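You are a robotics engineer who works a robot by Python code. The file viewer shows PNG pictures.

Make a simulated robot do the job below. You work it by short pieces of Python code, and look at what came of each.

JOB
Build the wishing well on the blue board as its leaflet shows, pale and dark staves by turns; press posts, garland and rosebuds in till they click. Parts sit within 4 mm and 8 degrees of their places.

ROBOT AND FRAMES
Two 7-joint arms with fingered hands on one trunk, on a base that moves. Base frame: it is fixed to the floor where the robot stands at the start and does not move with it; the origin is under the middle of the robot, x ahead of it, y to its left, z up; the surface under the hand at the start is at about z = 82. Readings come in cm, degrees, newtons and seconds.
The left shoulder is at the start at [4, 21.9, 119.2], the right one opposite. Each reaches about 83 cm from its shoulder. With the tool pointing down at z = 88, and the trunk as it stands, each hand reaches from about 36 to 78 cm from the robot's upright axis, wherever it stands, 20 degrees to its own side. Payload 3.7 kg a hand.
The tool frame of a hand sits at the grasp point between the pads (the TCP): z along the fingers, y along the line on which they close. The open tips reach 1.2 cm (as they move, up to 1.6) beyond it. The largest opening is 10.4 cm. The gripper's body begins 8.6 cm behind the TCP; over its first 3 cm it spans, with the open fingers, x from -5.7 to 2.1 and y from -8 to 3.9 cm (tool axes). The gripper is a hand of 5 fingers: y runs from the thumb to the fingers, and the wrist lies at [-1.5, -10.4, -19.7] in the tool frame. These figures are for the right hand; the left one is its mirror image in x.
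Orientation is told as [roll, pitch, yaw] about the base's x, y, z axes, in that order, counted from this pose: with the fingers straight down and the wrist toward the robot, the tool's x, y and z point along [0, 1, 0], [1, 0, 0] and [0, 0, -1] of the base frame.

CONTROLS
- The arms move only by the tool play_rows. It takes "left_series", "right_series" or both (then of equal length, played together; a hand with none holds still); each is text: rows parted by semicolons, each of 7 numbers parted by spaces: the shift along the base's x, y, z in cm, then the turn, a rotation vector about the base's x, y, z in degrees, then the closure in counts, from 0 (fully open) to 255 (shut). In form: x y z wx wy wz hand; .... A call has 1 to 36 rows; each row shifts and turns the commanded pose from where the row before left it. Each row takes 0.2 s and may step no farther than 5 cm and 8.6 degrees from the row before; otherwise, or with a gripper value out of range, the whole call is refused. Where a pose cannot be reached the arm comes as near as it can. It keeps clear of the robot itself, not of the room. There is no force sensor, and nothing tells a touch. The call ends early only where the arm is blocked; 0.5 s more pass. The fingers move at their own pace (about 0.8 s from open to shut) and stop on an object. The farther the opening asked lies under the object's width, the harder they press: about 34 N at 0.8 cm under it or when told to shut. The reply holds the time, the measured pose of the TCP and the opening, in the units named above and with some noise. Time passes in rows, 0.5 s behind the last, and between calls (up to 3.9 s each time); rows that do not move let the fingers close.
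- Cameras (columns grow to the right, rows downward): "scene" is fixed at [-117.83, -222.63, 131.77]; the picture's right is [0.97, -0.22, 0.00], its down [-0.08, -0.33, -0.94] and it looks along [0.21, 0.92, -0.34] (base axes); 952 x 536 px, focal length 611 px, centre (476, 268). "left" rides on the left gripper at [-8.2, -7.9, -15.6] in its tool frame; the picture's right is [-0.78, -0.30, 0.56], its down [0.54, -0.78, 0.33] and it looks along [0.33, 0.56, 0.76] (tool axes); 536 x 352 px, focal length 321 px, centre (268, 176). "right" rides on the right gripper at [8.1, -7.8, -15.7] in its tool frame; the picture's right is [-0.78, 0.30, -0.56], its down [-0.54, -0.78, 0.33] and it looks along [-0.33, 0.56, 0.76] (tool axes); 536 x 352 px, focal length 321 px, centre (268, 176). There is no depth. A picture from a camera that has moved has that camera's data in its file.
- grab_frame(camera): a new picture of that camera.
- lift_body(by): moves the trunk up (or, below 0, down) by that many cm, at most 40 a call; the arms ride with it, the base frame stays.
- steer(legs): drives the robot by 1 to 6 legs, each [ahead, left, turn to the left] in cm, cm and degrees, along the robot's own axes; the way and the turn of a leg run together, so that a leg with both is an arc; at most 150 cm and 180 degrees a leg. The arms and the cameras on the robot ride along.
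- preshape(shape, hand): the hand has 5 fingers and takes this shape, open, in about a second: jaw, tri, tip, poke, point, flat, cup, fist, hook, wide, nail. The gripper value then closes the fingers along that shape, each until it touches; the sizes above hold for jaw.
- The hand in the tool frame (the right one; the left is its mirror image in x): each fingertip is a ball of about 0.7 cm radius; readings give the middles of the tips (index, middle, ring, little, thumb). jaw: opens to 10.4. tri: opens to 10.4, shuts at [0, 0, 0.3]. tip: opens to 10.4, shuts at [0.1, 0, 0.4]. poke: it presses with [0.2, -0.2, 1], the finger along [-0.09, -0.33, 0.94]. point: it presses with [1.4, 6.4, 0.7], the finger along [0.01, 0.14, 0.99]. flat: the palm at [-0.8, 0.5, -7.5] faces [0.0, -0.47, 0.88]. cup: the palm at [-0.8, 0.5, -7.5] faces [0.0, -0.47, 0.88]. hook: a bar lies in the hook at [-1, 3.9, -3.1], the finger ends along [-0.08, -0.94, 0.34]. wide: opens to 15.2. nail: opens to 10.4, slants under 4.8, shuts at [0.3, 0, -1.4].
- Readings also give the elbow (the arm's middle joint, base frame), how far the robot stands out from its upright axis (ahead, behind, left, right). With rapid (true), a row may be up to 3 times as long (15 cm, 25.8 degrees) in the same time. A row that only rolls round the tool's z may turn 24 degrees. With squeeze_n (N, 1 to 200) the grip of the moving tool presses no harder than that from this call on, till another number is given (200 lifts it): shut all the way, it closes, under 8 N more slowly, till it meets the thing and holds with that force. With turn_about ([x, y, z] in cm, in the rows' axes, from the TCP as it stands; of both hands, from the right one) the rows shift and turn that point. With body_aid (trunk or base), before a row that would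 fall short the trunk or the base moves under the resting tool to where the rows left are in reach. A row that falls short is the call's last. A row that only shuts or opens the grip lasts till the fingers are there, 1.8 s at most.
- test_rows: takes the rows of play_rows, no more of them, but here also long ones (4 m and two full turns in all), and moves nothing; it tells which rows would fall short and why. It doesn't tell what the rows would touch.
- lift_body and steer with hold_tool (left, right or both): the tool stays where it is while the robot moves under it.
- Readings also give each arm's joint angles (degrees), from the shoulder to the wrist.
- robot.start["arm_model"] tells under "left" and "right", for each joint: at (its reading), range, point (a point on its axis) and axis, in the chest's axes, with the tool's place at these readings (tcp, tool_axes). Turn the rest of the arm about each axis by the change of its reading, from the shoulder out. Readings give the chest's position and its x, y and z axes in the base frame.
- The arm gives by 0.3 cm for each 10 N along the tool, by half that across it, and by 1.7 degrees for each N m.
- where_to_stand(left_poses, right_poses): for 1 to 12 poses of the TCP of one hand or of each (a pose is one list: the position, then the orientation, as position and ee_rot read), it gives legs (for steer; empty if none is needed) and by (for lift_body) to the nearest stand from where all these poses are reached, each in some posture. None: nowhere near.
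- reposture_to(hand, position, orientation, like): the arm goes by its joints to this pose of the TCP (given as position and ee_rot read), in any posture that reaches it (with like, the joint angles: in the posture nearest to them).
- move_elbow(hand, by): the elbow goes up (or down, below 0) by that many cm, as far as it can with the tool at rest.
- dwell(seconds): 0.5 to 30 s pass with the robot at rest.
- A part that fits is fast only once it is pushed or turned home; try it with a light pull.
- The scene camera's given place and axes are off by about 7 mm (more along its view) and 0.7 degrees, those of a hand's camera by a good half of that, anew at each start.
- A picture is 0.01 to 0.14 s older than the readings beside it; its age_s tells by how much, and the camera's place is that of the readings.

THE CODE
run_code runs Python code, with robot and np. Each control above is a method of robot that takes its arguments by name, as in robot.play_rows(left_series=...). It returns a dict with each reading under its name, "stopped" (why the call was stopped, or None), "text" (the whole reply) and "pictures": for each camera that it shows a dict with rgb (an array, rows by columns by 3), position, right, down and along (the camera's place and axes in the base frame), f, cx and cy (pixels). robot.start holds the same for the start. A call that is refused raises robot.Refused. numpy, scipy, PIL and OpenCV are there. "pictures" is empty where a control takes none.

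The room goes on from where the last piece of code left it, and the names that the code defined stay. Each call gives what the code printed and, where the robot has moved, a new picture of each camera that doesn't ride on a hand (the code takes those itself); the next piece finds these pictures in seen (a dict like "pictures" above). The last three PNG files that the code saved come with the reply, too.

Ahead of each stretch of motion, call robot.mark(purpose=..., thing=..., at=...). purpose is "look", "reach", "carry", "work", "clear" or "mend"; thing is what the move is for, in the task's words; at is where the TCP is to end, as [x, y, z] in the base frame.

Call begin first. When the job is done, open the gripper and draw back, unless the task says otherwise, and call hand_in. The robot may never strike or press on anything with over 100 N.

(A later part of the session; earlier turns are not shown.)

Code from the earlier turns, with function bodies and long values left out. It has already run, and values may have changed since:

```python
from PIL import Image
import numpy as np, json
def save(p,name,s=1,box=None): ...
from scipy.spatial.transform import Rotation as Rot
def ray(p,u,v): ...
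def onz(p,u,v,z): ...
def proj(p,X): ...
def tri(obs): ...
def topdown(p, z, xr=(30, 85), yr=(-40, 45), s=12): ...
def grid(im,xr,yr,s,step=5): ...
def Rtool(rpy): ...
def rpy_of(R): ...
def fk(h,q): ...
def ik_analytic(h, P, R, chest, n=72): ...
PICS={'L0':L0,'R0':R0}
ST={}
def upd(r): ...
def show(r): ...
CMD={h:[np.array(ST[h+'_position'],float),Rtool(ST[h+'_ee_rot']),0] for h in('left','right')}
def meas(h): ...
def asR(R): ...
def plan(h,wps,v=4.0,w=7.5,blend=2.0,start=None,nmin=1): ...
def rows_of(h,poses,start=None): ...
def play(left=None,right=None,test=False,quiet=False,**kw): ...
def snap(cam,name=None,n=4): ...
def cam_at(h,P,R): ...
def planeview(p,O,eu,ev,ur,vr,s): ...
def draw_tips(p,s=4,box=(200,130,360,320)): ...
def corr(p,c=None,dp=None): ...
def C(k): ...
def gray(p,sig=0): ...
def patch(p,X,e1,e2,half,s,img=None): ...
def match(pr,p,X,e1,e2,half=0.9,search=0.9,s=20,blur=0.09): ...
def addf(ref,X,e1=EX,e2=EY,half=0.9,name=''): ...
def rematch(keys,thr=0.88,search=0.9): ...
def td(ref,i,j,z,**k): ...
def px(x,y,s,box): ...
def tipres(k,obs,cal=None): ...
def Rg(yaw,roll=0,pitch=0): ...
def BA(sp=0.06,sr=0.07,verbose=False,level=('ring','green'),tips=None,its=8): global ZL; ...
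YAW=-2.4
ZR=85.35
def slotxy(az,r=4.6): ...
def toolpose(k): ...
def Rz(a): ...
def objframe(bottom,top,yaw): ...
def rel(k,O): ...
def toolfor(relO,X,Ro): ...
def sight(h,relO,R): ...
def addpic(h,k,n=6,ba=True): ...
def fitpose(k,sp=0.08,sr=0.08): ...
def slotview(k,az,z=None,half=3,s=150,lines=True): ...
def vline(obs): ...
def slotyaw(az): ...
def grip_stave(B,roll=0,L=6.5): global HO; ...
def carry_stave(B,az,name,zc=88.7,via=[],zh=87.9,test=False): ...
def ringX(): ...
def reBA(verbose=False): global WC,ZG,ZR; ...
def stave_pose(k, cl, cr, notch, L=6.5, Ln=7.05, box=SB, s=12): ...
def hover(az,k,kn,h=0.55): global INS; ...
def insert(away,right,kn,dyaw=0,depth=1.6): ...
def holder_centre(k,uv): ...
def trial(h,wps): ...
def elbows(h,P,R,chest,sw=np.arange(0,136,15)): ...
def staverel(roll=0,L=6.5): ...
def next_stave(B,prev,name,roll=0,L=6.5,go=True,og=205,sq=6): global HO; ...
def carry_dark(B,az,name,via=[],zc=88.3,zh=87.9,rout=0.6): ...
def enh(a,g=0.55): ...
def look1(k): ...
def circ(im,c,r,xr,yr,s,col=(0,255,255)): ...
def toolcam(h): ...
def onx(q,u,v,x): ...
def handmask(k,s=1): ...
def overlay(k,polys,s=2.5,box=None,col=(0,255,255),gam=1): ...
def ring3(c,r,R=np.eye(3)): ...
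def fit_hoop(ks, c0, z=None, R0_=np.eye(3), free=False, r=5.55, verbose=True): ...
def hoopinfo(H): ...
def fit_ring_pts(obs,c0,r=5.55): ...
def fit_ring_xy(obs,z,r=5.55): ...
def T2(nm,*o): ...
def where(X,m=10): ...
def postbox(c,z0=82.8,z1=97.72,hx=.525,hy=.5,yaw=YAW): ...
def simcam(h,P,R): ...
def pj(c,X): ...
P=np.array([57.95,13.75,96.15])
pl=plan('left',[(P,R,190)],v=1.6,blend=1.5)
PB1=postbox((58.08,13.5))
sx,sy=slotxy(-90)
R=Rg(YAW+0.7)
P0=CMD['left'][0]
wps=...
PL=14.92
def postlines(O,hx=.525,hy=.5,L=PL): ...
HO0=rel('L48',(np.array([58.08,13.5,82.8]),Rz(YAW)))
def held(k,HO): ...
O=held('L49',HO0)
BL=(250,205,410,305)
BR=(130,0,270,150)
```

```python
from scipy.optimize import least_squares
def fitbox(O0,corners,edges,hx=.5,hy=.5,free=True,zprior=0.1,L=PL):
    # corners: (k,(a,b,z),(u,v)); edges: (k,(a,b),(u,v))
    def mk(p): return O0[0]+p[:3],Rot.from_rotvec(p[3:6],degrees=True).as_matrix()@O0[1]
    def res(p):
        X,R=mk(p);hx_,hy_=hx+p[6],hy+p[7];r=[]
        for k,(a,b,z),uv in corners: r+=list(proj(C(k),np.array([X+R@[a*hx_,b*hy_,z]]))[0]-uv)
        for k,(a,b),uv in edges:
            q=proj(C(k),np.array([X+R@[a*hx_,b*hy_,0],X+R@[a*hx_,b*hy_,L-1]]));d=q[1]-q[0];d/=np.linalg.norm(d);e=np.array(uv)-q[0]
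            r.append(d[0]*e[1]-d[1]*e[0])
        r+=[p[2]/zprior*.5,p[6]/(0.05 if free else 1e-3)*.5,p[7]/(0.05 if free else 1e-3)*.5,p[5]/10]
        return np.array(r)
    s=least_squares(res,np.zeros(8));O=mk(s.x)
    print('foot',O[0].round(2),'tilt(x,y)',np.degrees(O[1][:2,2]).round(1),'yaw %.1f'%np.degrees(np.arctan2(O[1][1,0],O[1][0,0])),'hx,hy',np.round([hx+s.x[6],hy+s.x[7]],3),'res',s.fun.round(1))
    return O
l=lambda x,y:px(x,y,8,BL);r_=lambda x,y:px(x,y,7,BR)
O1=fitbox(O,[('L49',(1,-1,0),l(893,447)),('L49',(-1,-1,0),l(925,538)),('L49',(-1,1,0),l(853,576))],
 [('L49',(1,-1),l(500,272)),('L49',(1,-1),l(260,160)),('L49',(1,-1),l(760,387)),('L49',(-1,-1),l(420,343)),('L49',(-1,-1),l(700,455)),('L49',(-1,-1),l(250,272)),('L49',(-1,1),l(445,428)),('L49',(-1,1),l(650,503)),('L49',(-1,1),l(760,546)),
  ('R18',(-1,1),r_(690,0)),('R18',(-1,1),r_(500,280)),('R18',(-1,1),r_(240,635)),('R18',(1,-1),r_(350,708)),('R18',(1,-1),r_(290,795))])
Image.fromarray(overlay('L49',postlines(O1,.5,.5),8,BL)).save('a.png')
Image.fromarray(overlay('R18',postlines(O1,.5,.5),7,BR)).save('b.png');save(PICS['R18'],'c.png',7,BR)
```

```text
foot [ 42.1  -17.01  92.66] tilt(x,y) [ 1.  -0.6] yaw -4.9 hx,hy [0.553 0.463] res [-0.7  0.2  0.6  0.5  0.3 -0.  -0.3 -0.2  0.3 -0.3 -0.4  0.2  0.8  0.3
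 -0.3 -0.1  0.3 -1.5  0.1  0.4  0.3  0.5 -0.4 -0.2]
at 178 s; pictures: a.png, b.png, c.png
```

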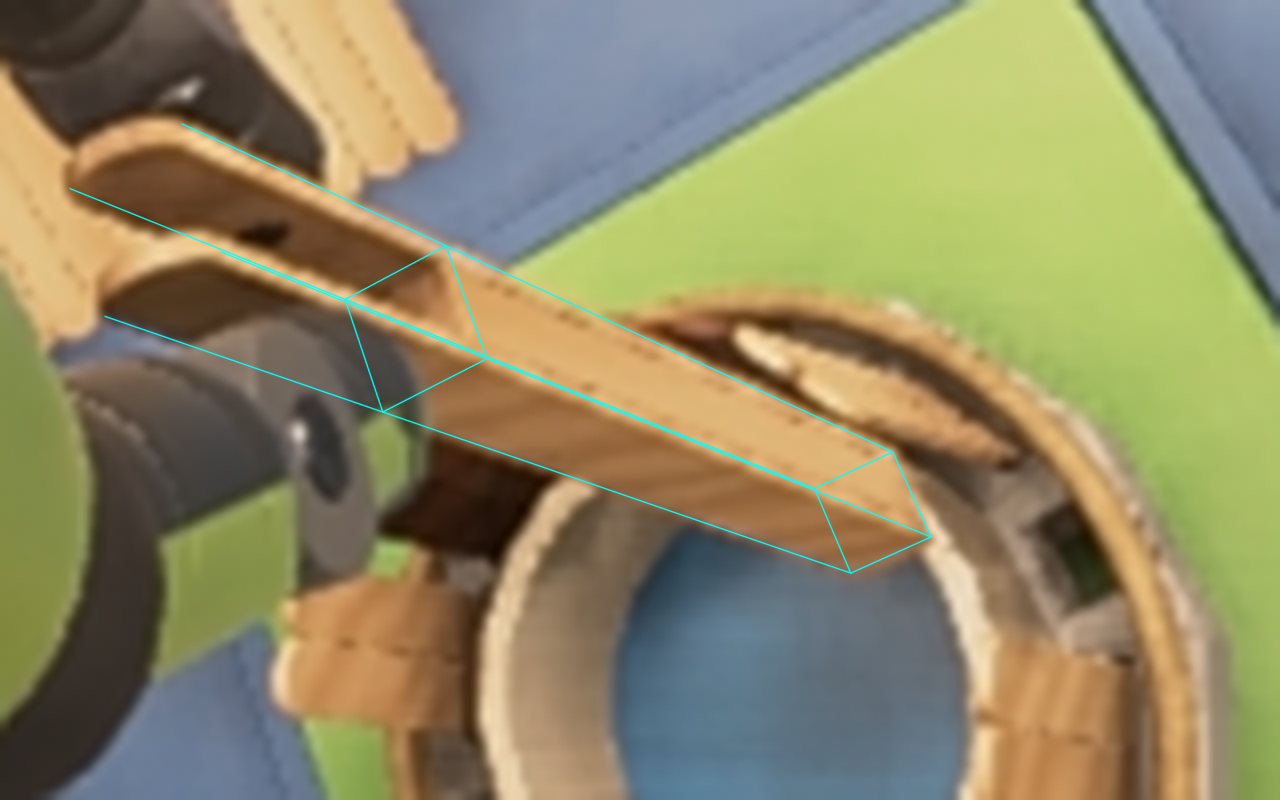

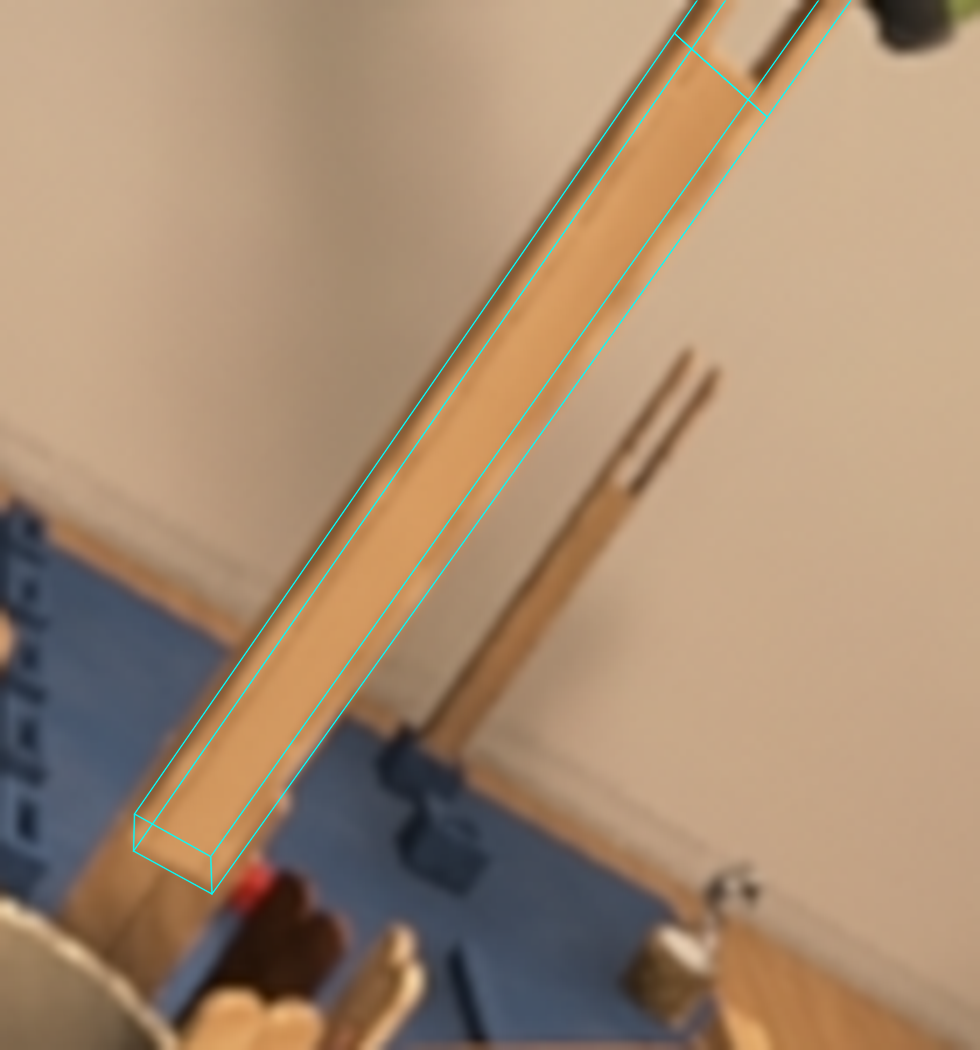

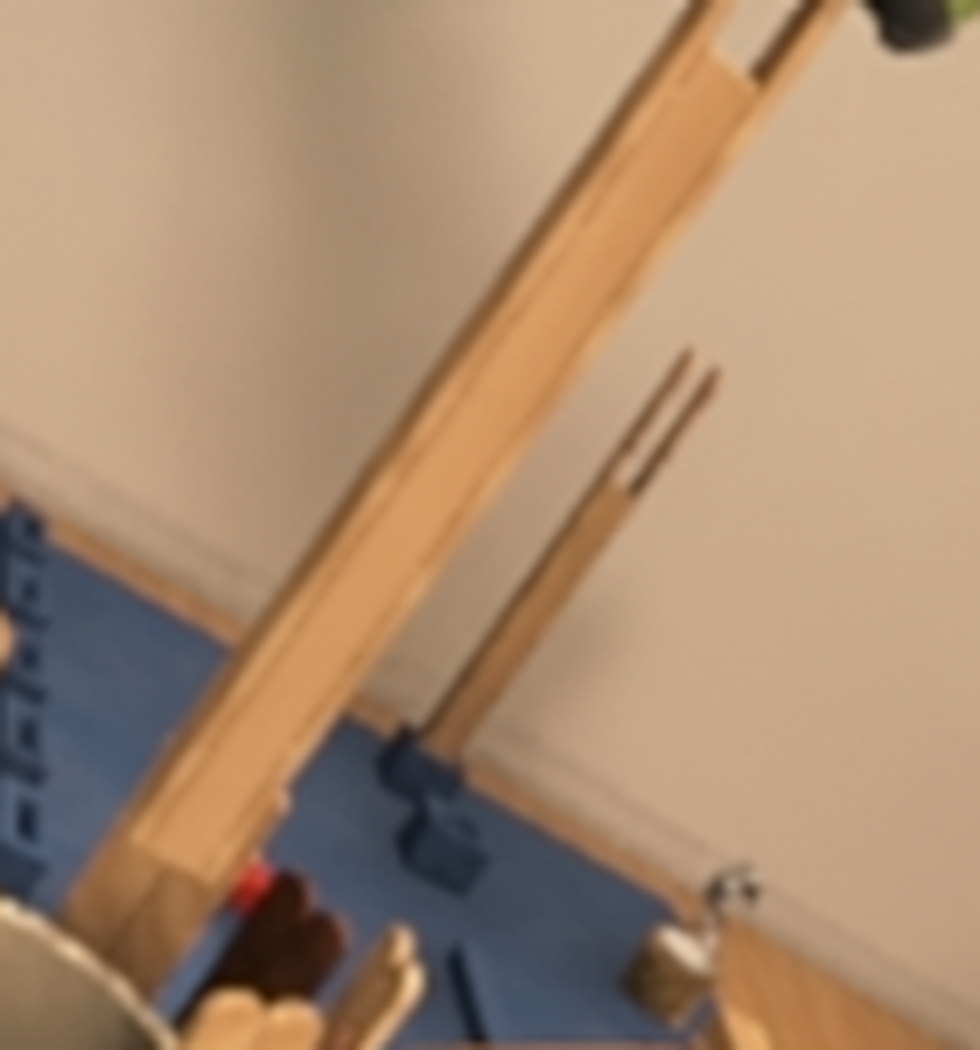

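```python
O1=(O1[0]+0.06*np.array([-0.27,-0.28,1]),O1[1]);HO=rel('L49',O1)
def cmdfor(h,k,HO,X,Ro):
    P,R=toolfor(HO,X,Ro);Pa,Ra=toolpose(k);dR=CMD[h][1]@Ra.T;off=CMD[h][0]-Pa
    return P+off,dR@R
def sock(az,z=ZR,hx=.64,hy=.56):
    c=np.array([*slotxy(az),z]);return np.array([c+Rz(YAW)@[a*hx,b*hy,0] for a,b in((1,1),(1,-1),(-1,-1),(-1,1),(1,1))])
w=lambda r,z:(*cmdfor('left','L49',HO,[*slotxy(-90,r),z],Rz(YAW)),255)
play(left=plan('left',[w(4.35,91)+(1.5,),w(4.38,87)+(1.8,),w(4.4,86.0)+(0.8,),w(4.55,85.7)+(0.4,)],blend=1.2))
upd(robot.dwell(seconds=0.5))
addpic('left','L50');addpic('right','R19')
O=held('L50',HO);print(O[0],slotxy(-90))
BS=(340,240,400,290)
Image.fromarray(overlay('L50',postlines(O,.55,.475)+[sock(-90)],18,BS)).save('a.png');save(PICS['L50'],'b.png',18,BS)
Image.fromarray(overlay('R19',postlines(O,.55,.475)+[sock(-90)],6,(60,30,260,210))).save('c.png')
```

```text
t 179.6 rows 7
left [ 42.56 -17.42  99.15] [-0.7, -1.5, 0.2] err [ 0.43 -0.2   0.17] [-0.1 -0.4 -0.6] open 0.61 q [117.0, 36.7, -122.8, 122.7, 57.7, -63.2, 97.2] elb [23.37, 9.98, 130.22]
L50 66 feat, med px 0.04 dp [-0.01  0.03  0.01 -0.04 -0.   -0.  ] tool [ 42.44 -17.38  98.99] [-0.7 -1.4  0.2] -cmd [ 0.31 -0.16  0.01]
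R19 9 feat, med px 0.23 dp [-0.02 -0.01 -0.03 -0.04 -0.02 -0.04] tool [ 46.98 -30.46  94.99] [ -0.1 -35.2  69.8] -cmd [ 0.06 -0.14  0.37]
[ 42.46224909 -17.4913784   85.76580512] [ 42.22685383 -17.37265447]
at 180 s; pictures: scene, a.png, b.png, c.png
```

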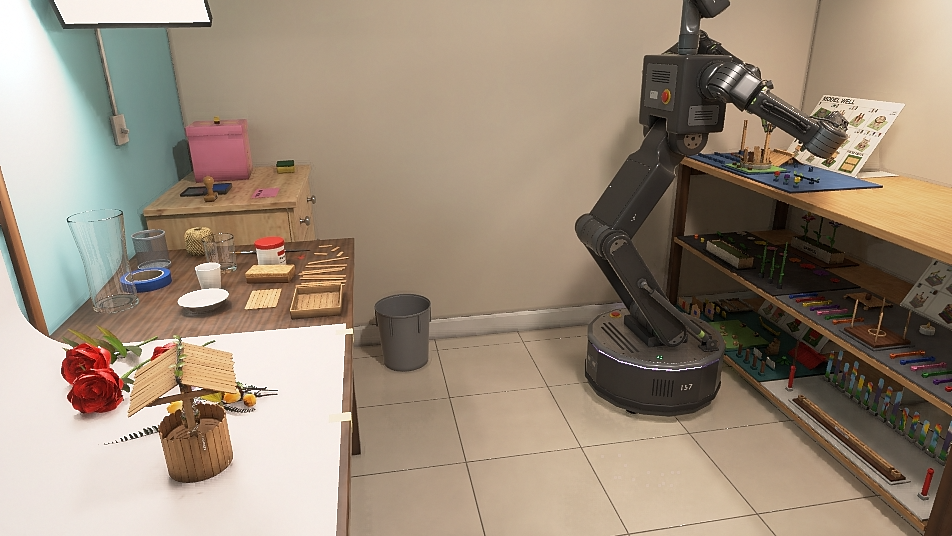

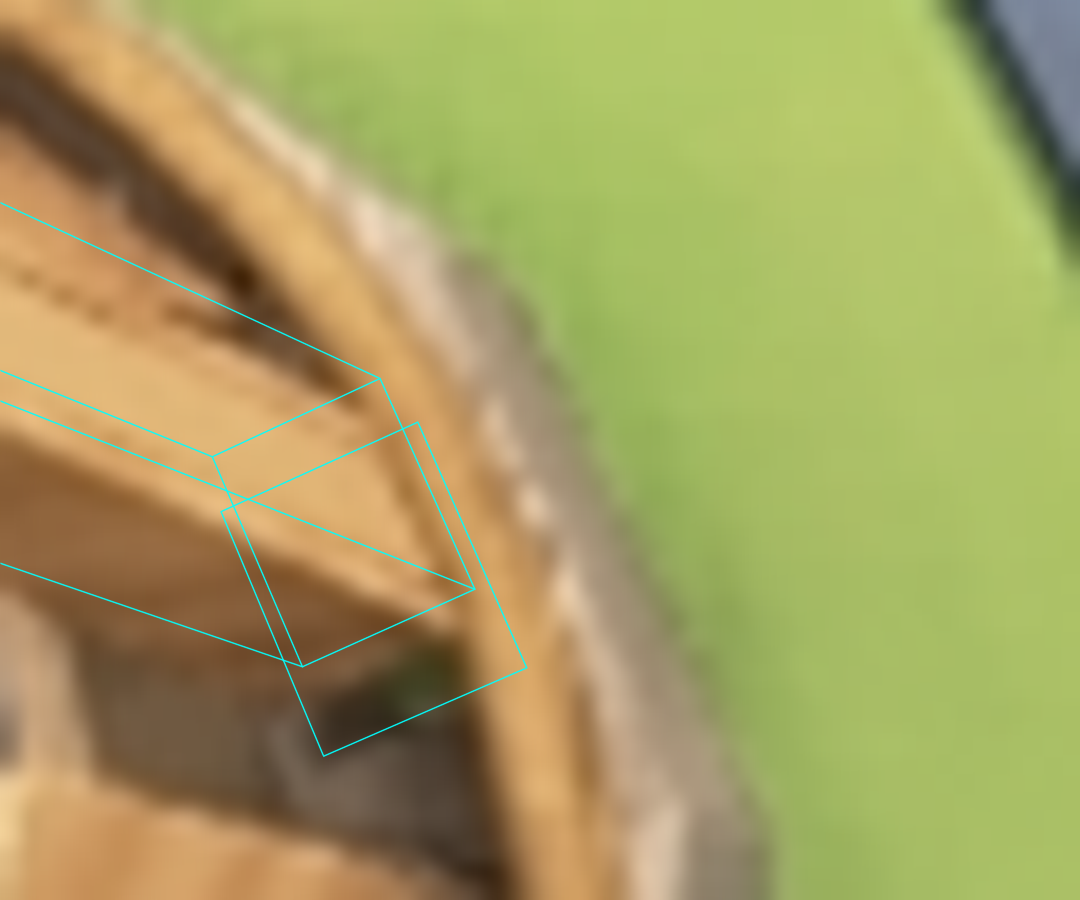

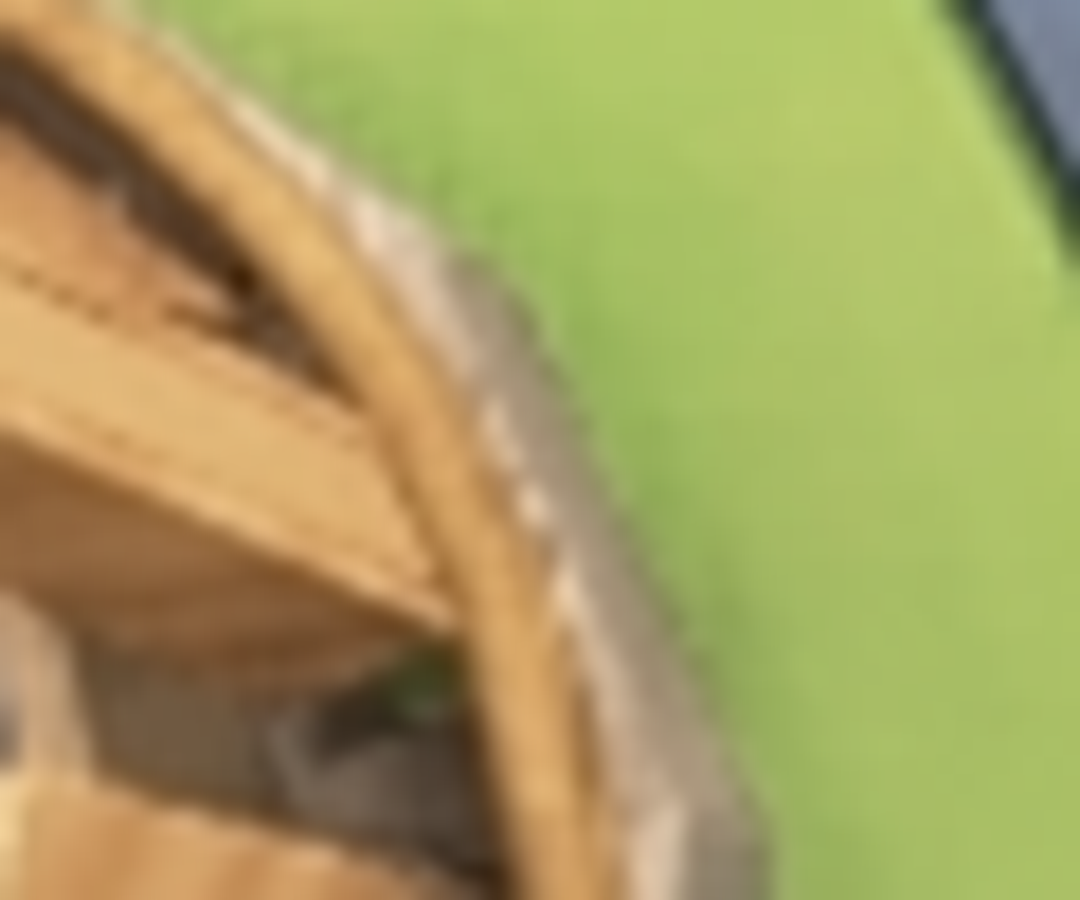

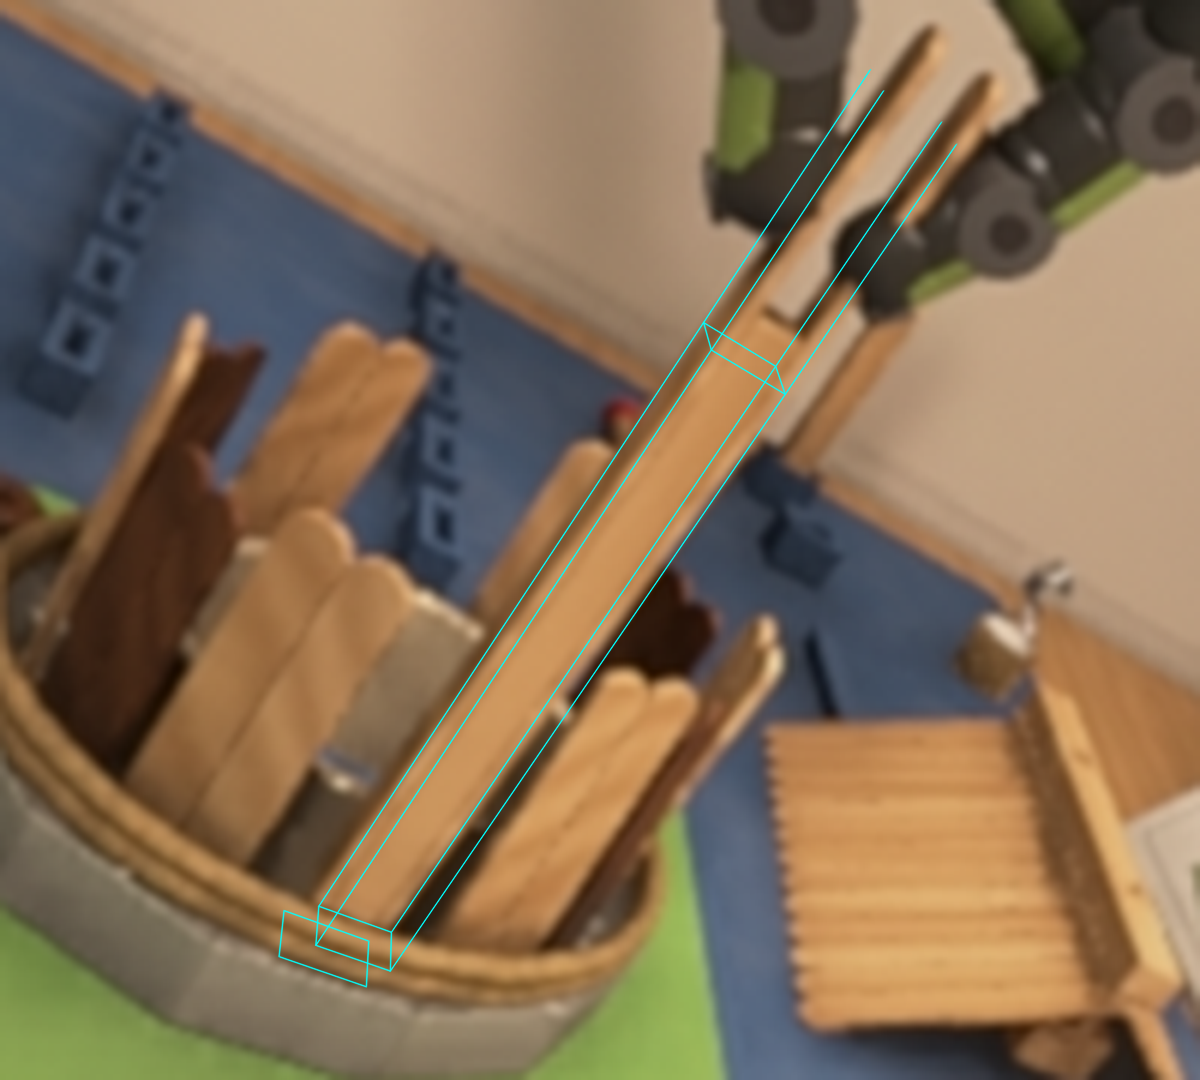

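```python
print(ST['left_fingertips'],ST['left_opening'])
save(PICS['L50'],'a.png',8,BL);save(PICS['R19'],'b.png',14,(160,25,250,105));save(PICS['R19'],'c.png',14,(80,140,170,215))
```

```text
[[-0.13, 0.84, 0.42], [0.87, -0.29, -5.91], [2.59, -0.38, -6.49], [3.68, -0.49, -7.02], [0.1, -1.0, 0.18]] 0.6
at 180 s; pictures: a.png, b.png, c.png
```

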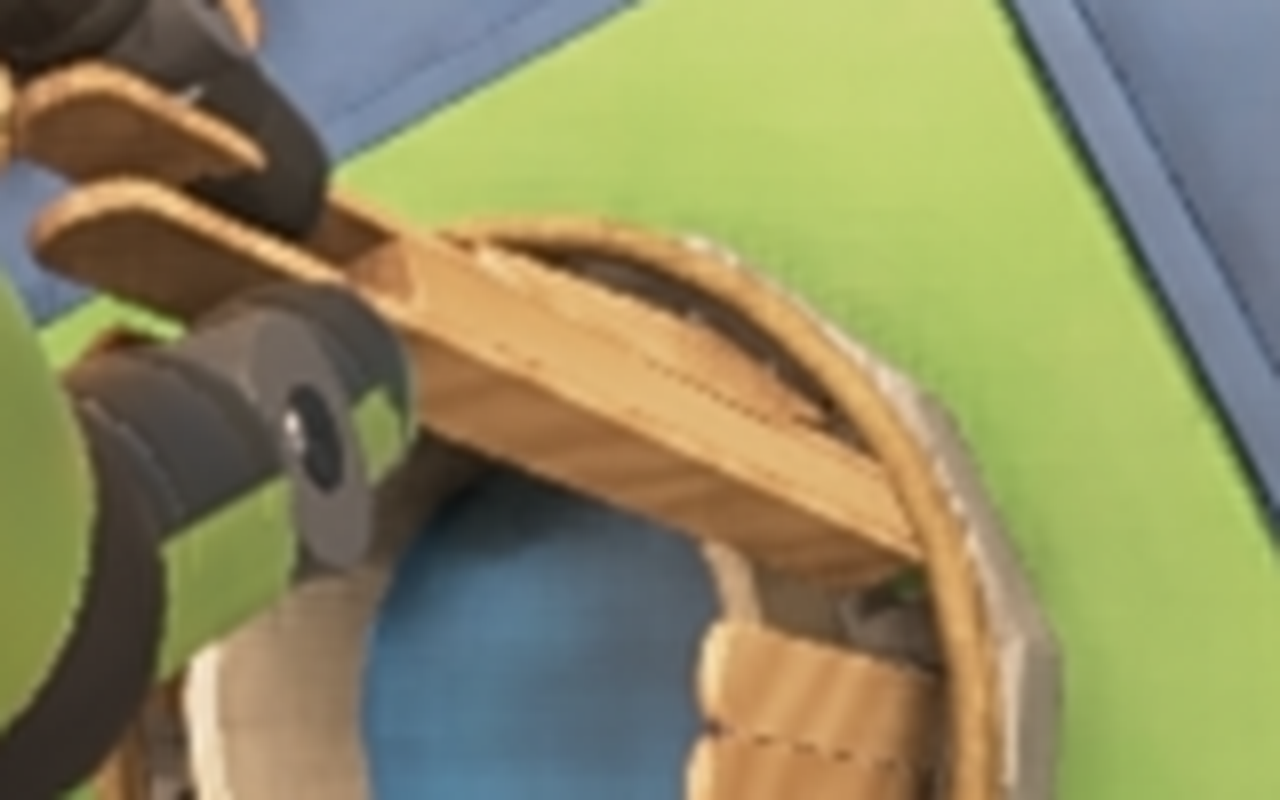

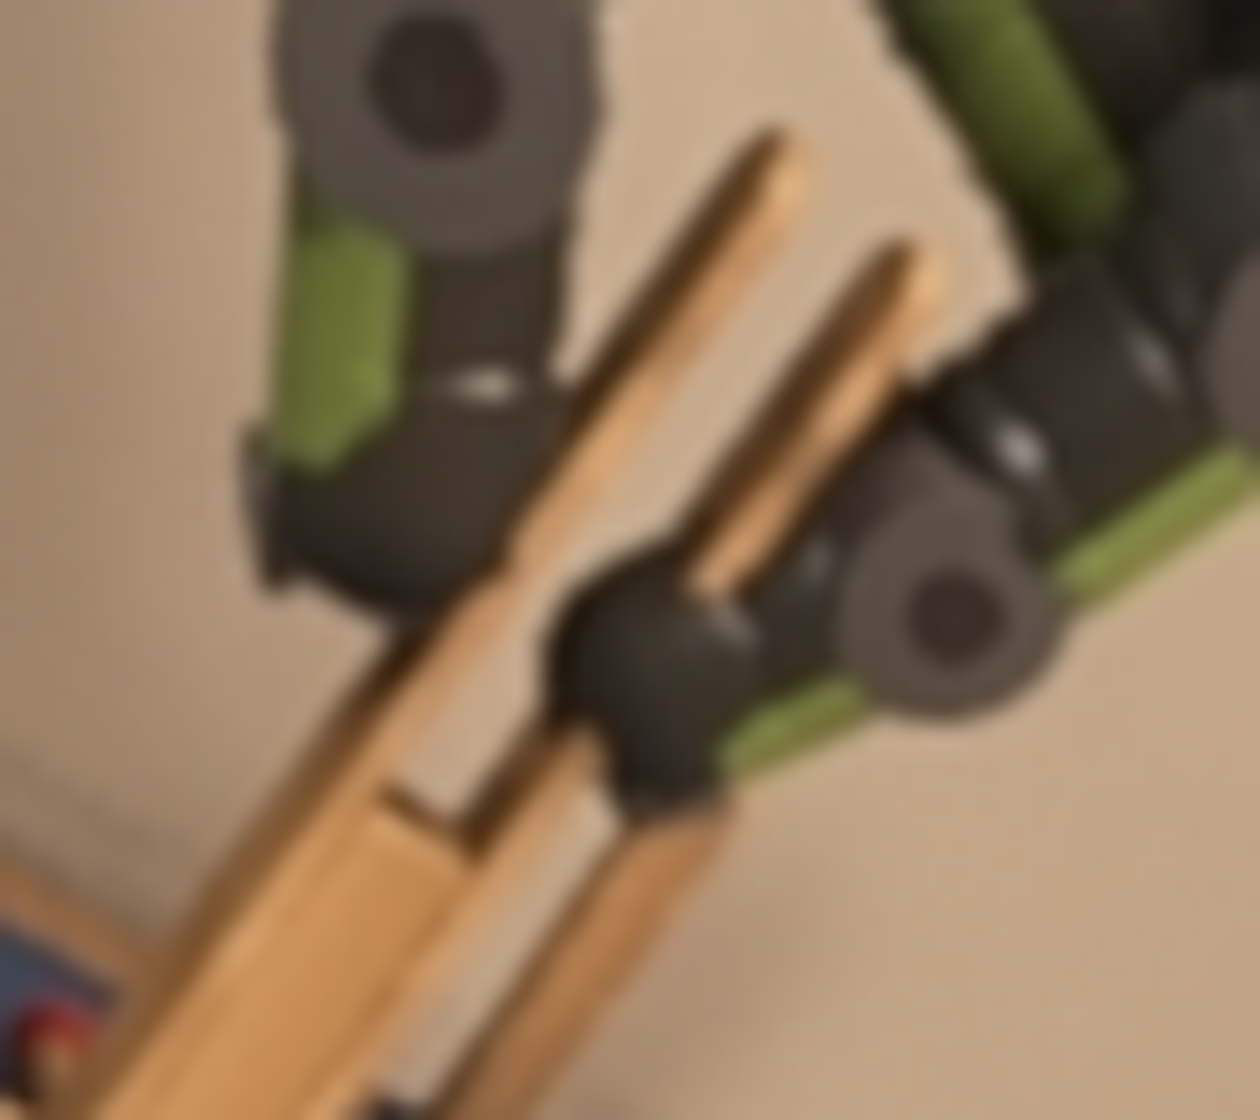

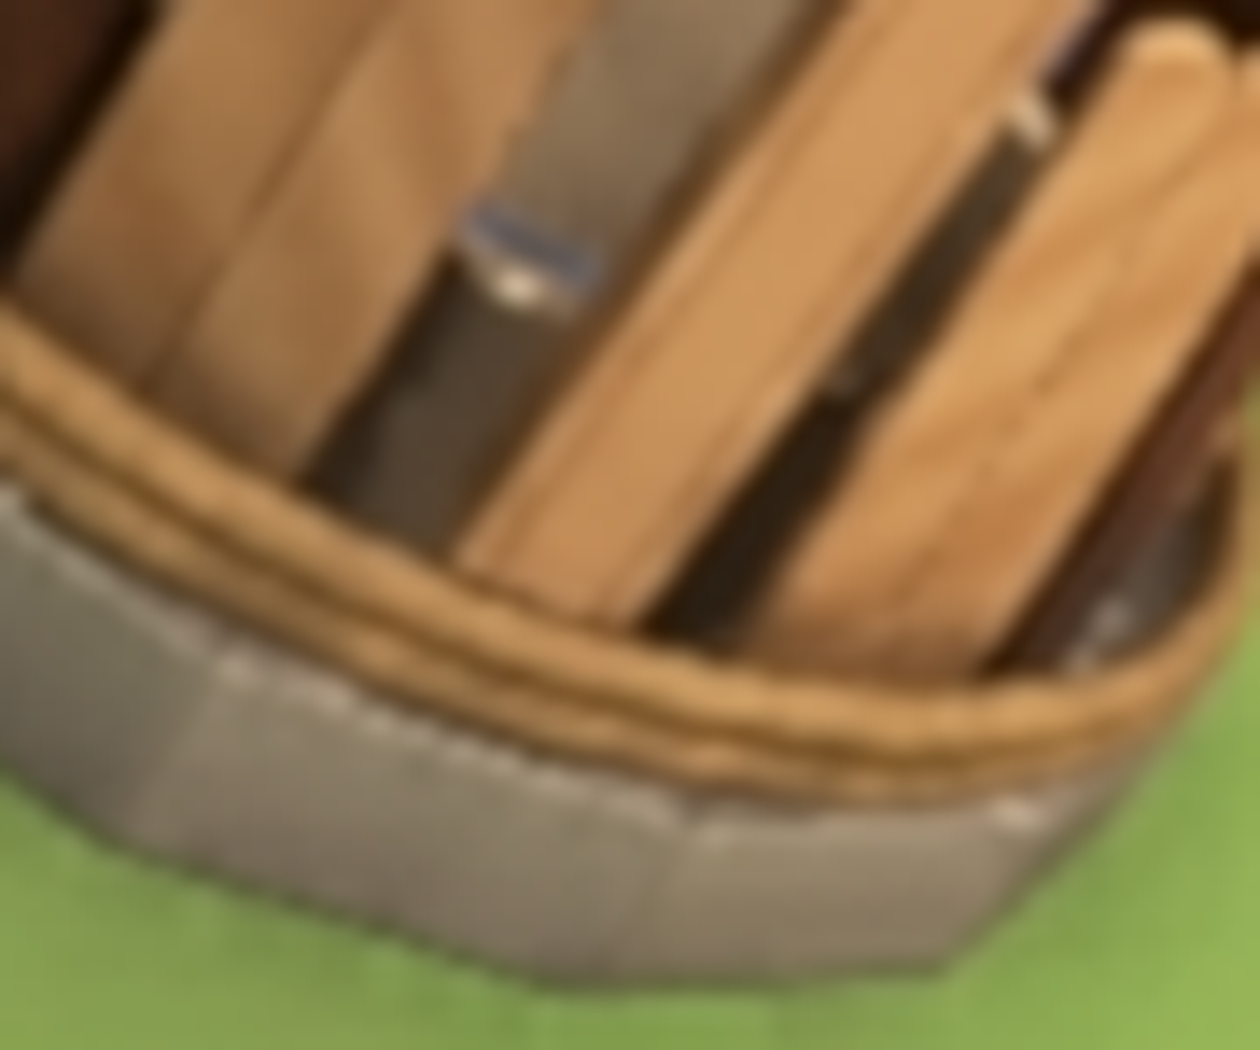

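```python
def onplane(c,uv,X0,n):
    d=c['along']+c['right']*(uv[0]-c['cx'])/c['f']+c['down']*(uv[1]-c['cy'])/c['f'];t=((np.array(X0)-c['position'])@n)/(d@n);return c['position']+t*d
for k,uv in (('L49',l(440,258)),('L49',l(465,332)),('R18',r_(712,50)),('R18',r_(755,88))):
    X=onplane(C(k),uv,O1[0]-0.475*O1[1][:,1],O1[1][:,1]);print(k,(O1[1].T@(X-O1[0])).round(2))
r2=lambda x,y:px(x,y,14,(160,25));r3=lambda x,y:px(x,y,14,(80,140))
ia=0.35/0.55
O2=fitbox((O[0]+[0,0,.6],O[1]),[('L50',(-1,1,0),l(852,592)),('L50',(ia,-1,10.8),l(400,237)),('L50',(-ia,-1,10.8),l(418,300)),('R19',(-ia,-1,10.8),r2(375,805)),('R19',(ia,-1,10.8),r2(470,868))],
 [('L50',(1,-1),l(430,230)),('L50',(1,-1),l(200,115)),('L50',(1,-1),l(870,455)),('L50',(-1,-1),l(420,335)),('L50',(-1,-1),l(900,550)),('L50',(-1,-1),l(220,228)),('L50',(-1,1),l(440,433)),('L50',(-1,1),l(650,520)),('L50',(-1,1),l(760,558)),
  ('R19',(-1,1),r2(620,325)),('R19',(-1,1),r2(220,870)),('R19',(1,-1),r3(650,620)),('R19',(1,-1),r3(900,270)),('R19',(1,-1),r2(370,1075))],hx=.55,hy=.475,zprior=5)
Image.fromarray(overlay('L50',postlines(O2,.55,.475)+[sock(-90)],8,BL)).save('a.png')
Image.fromarray(overlay('R19',postlines(O2,.55,.475)+[sock(-90)],6,(60,30,260,210))).save('c.png')
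print(rel('L50',O2)[0],HO[0])
```

```text
L49 [ 0.36 -0.48 10.83]
L49 [-0.3  -0.48 10.86]
R18 [-0.31 -0.48 10.77]
R18 [ 0.25 -0.47 10.77]
foot [ 42.13 -17.54  86.4 ] tilt(x,y) [2.1 0.4] yaw -1.8 hx,hy [0.524 0.488] res [-0.4  0.3 -0.2 -0.3  0.8  1.3  0.6  0.   1.   0.4  0.3  0.1  0.3 -0.9
 -0.6  1.  -0.2 -0.6  0.1  0.2 -0.3  0.7  0.1 -0.4  0.  -0.3  0.1  0. ]
[-0.01333644 -0.63012027 12.58050111] [ 0.04016316 -0.30950962 13.22295569]
at 180 s; pictures: a.png, c.png
```

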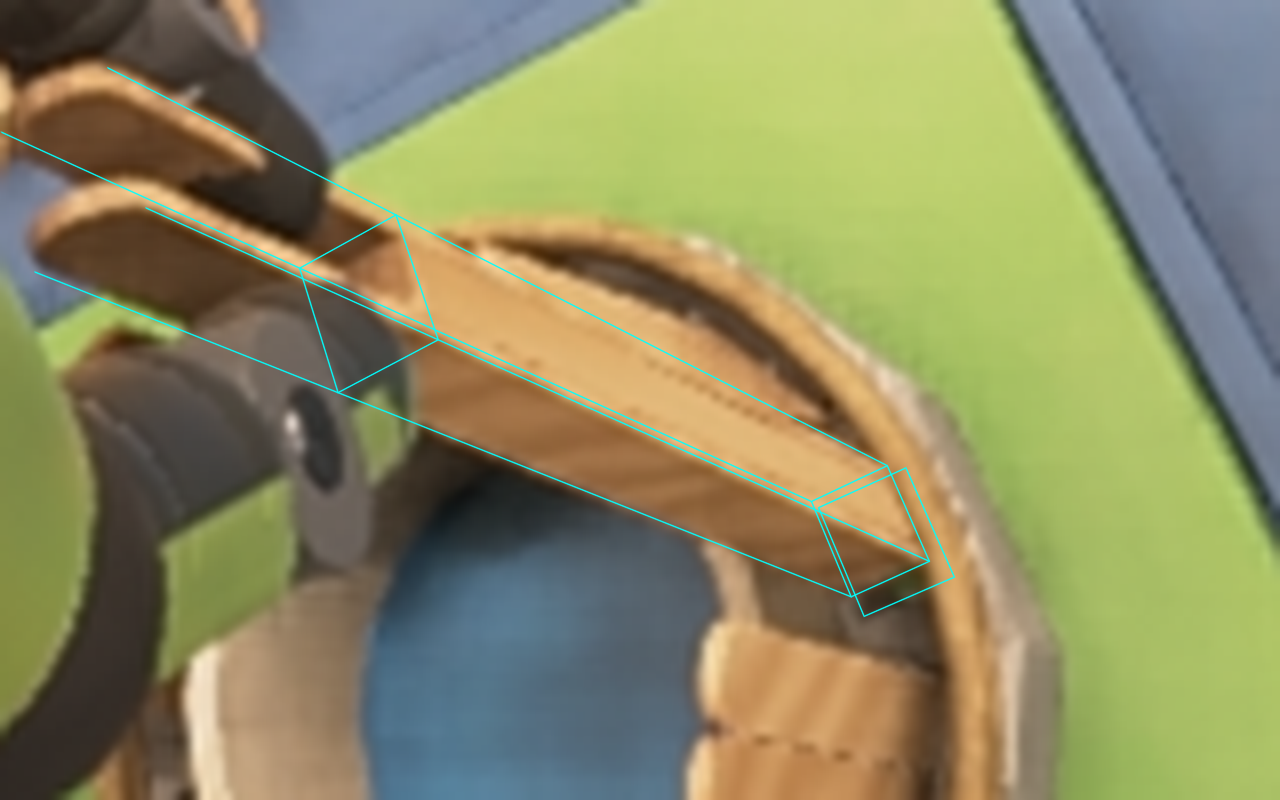

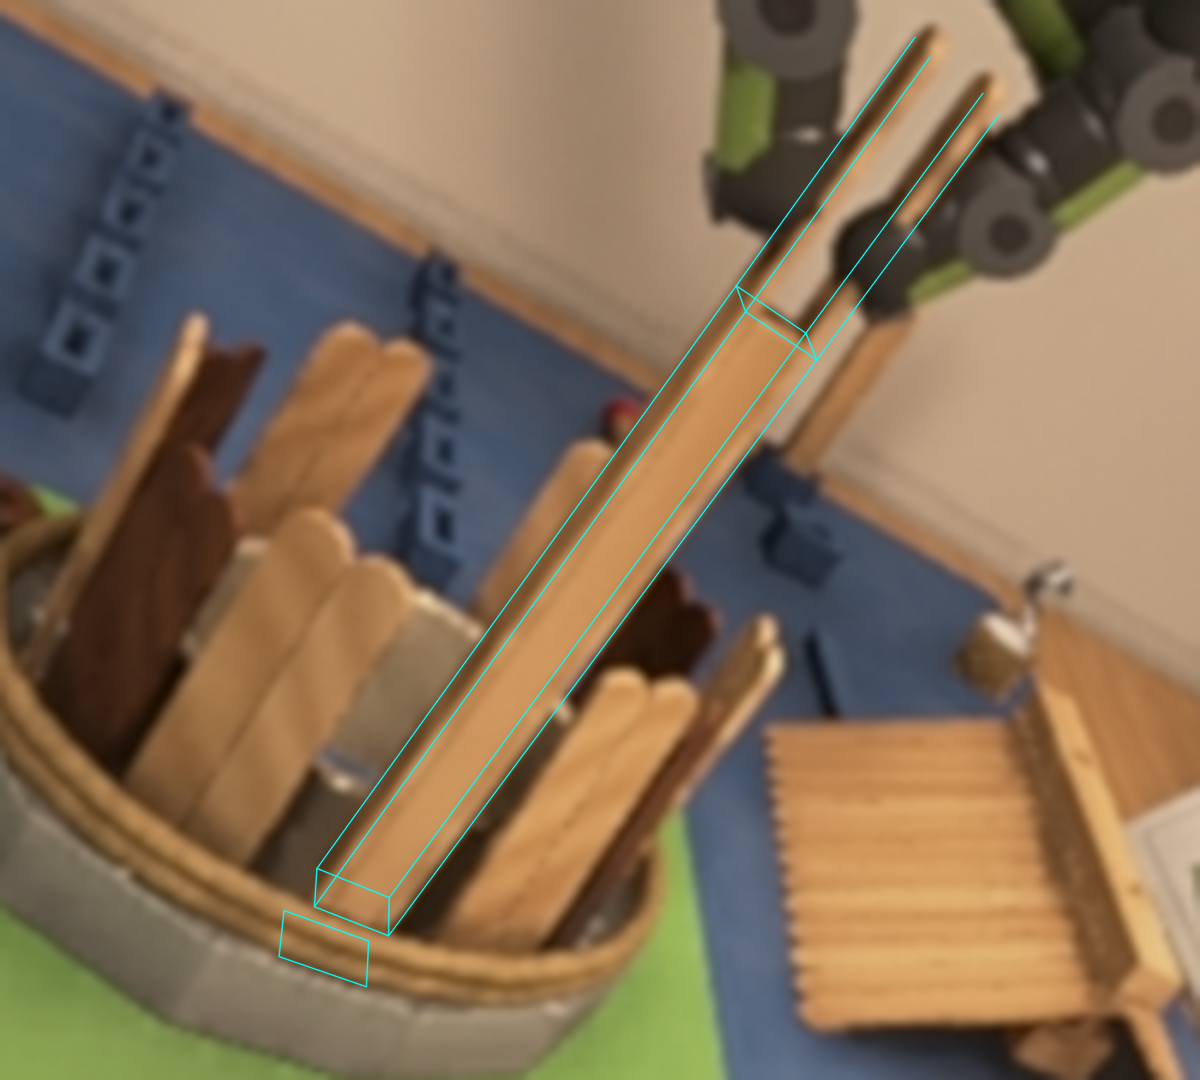

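```python
robot.mark(purpose='mend',thing='post',at=[42.5,-16.9,99.6])
P0,R0=CMD['left'][:2]
play(left=plan('left',[(P0+[0,0.05,0.6],R0,255,0.5),(P0+[0.08,0.5,0.6],R0,255,0.4)],blend=1))
upd(robot.dwell(seconds=0.5))
addpic('left','L51');addpic('right','R20')
HO2=rel('L50',O2);O=held('L51',HO2);print(O[0],ST['left_fingertips'])
Image.fromarray(overlay('L51',postlines(O,.55,.475)+[sock(-90)],8,BL)).save('a.png');save(PICS['L51'],'b.png',8,BL)
Image.fromarray(overlay('R20',postlines(O,.55,.475)+[sock(-90)],6,(60,30,260,210))).save('c.png')
```

```text
t 180.9 rows 3
left [ 42.53 -16.76  99.6 ] [-0.7, -1.5, 0.2] err [ 0.32 -0.04  0.02] [-0.1 -0.4 -0.6] open 0.59 q [117.8, 37.9, -122.7, 123.0, 58.7, -63.2, 95.8] elb [23.07, 10.74, 130.29]
L51 67 feat, med px 0.04 dp [ 0.09  0.09  0.05  0.01 -0.06  0.01] tool [ 42.49 -16.83  99.56] [-0.7 -1.4  0.2] -cmd [ 0.28 -0.11 -0.01]
R20 9 feat, med px 0.22 dp [-0.   -0.01 -0.04 -0.05 -0.01 -0.05] tool [ 47.01 -30.46  94.98] [ -0.1 -35.1  69.8] -cmd [ 0.09 -0.14  0.36]
[ 42.16571819 -16.99584503  86.97263822] [[-0.13, 0.84, 0.42], [0.87, -0.29, -5.91], [2.59, -0.38, -6.49], [3.68, -0.49, -7.02], [0.04, -0.95, 0.18]]
at 181 s; pictures: scene, a.png, b.png, c.png
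```

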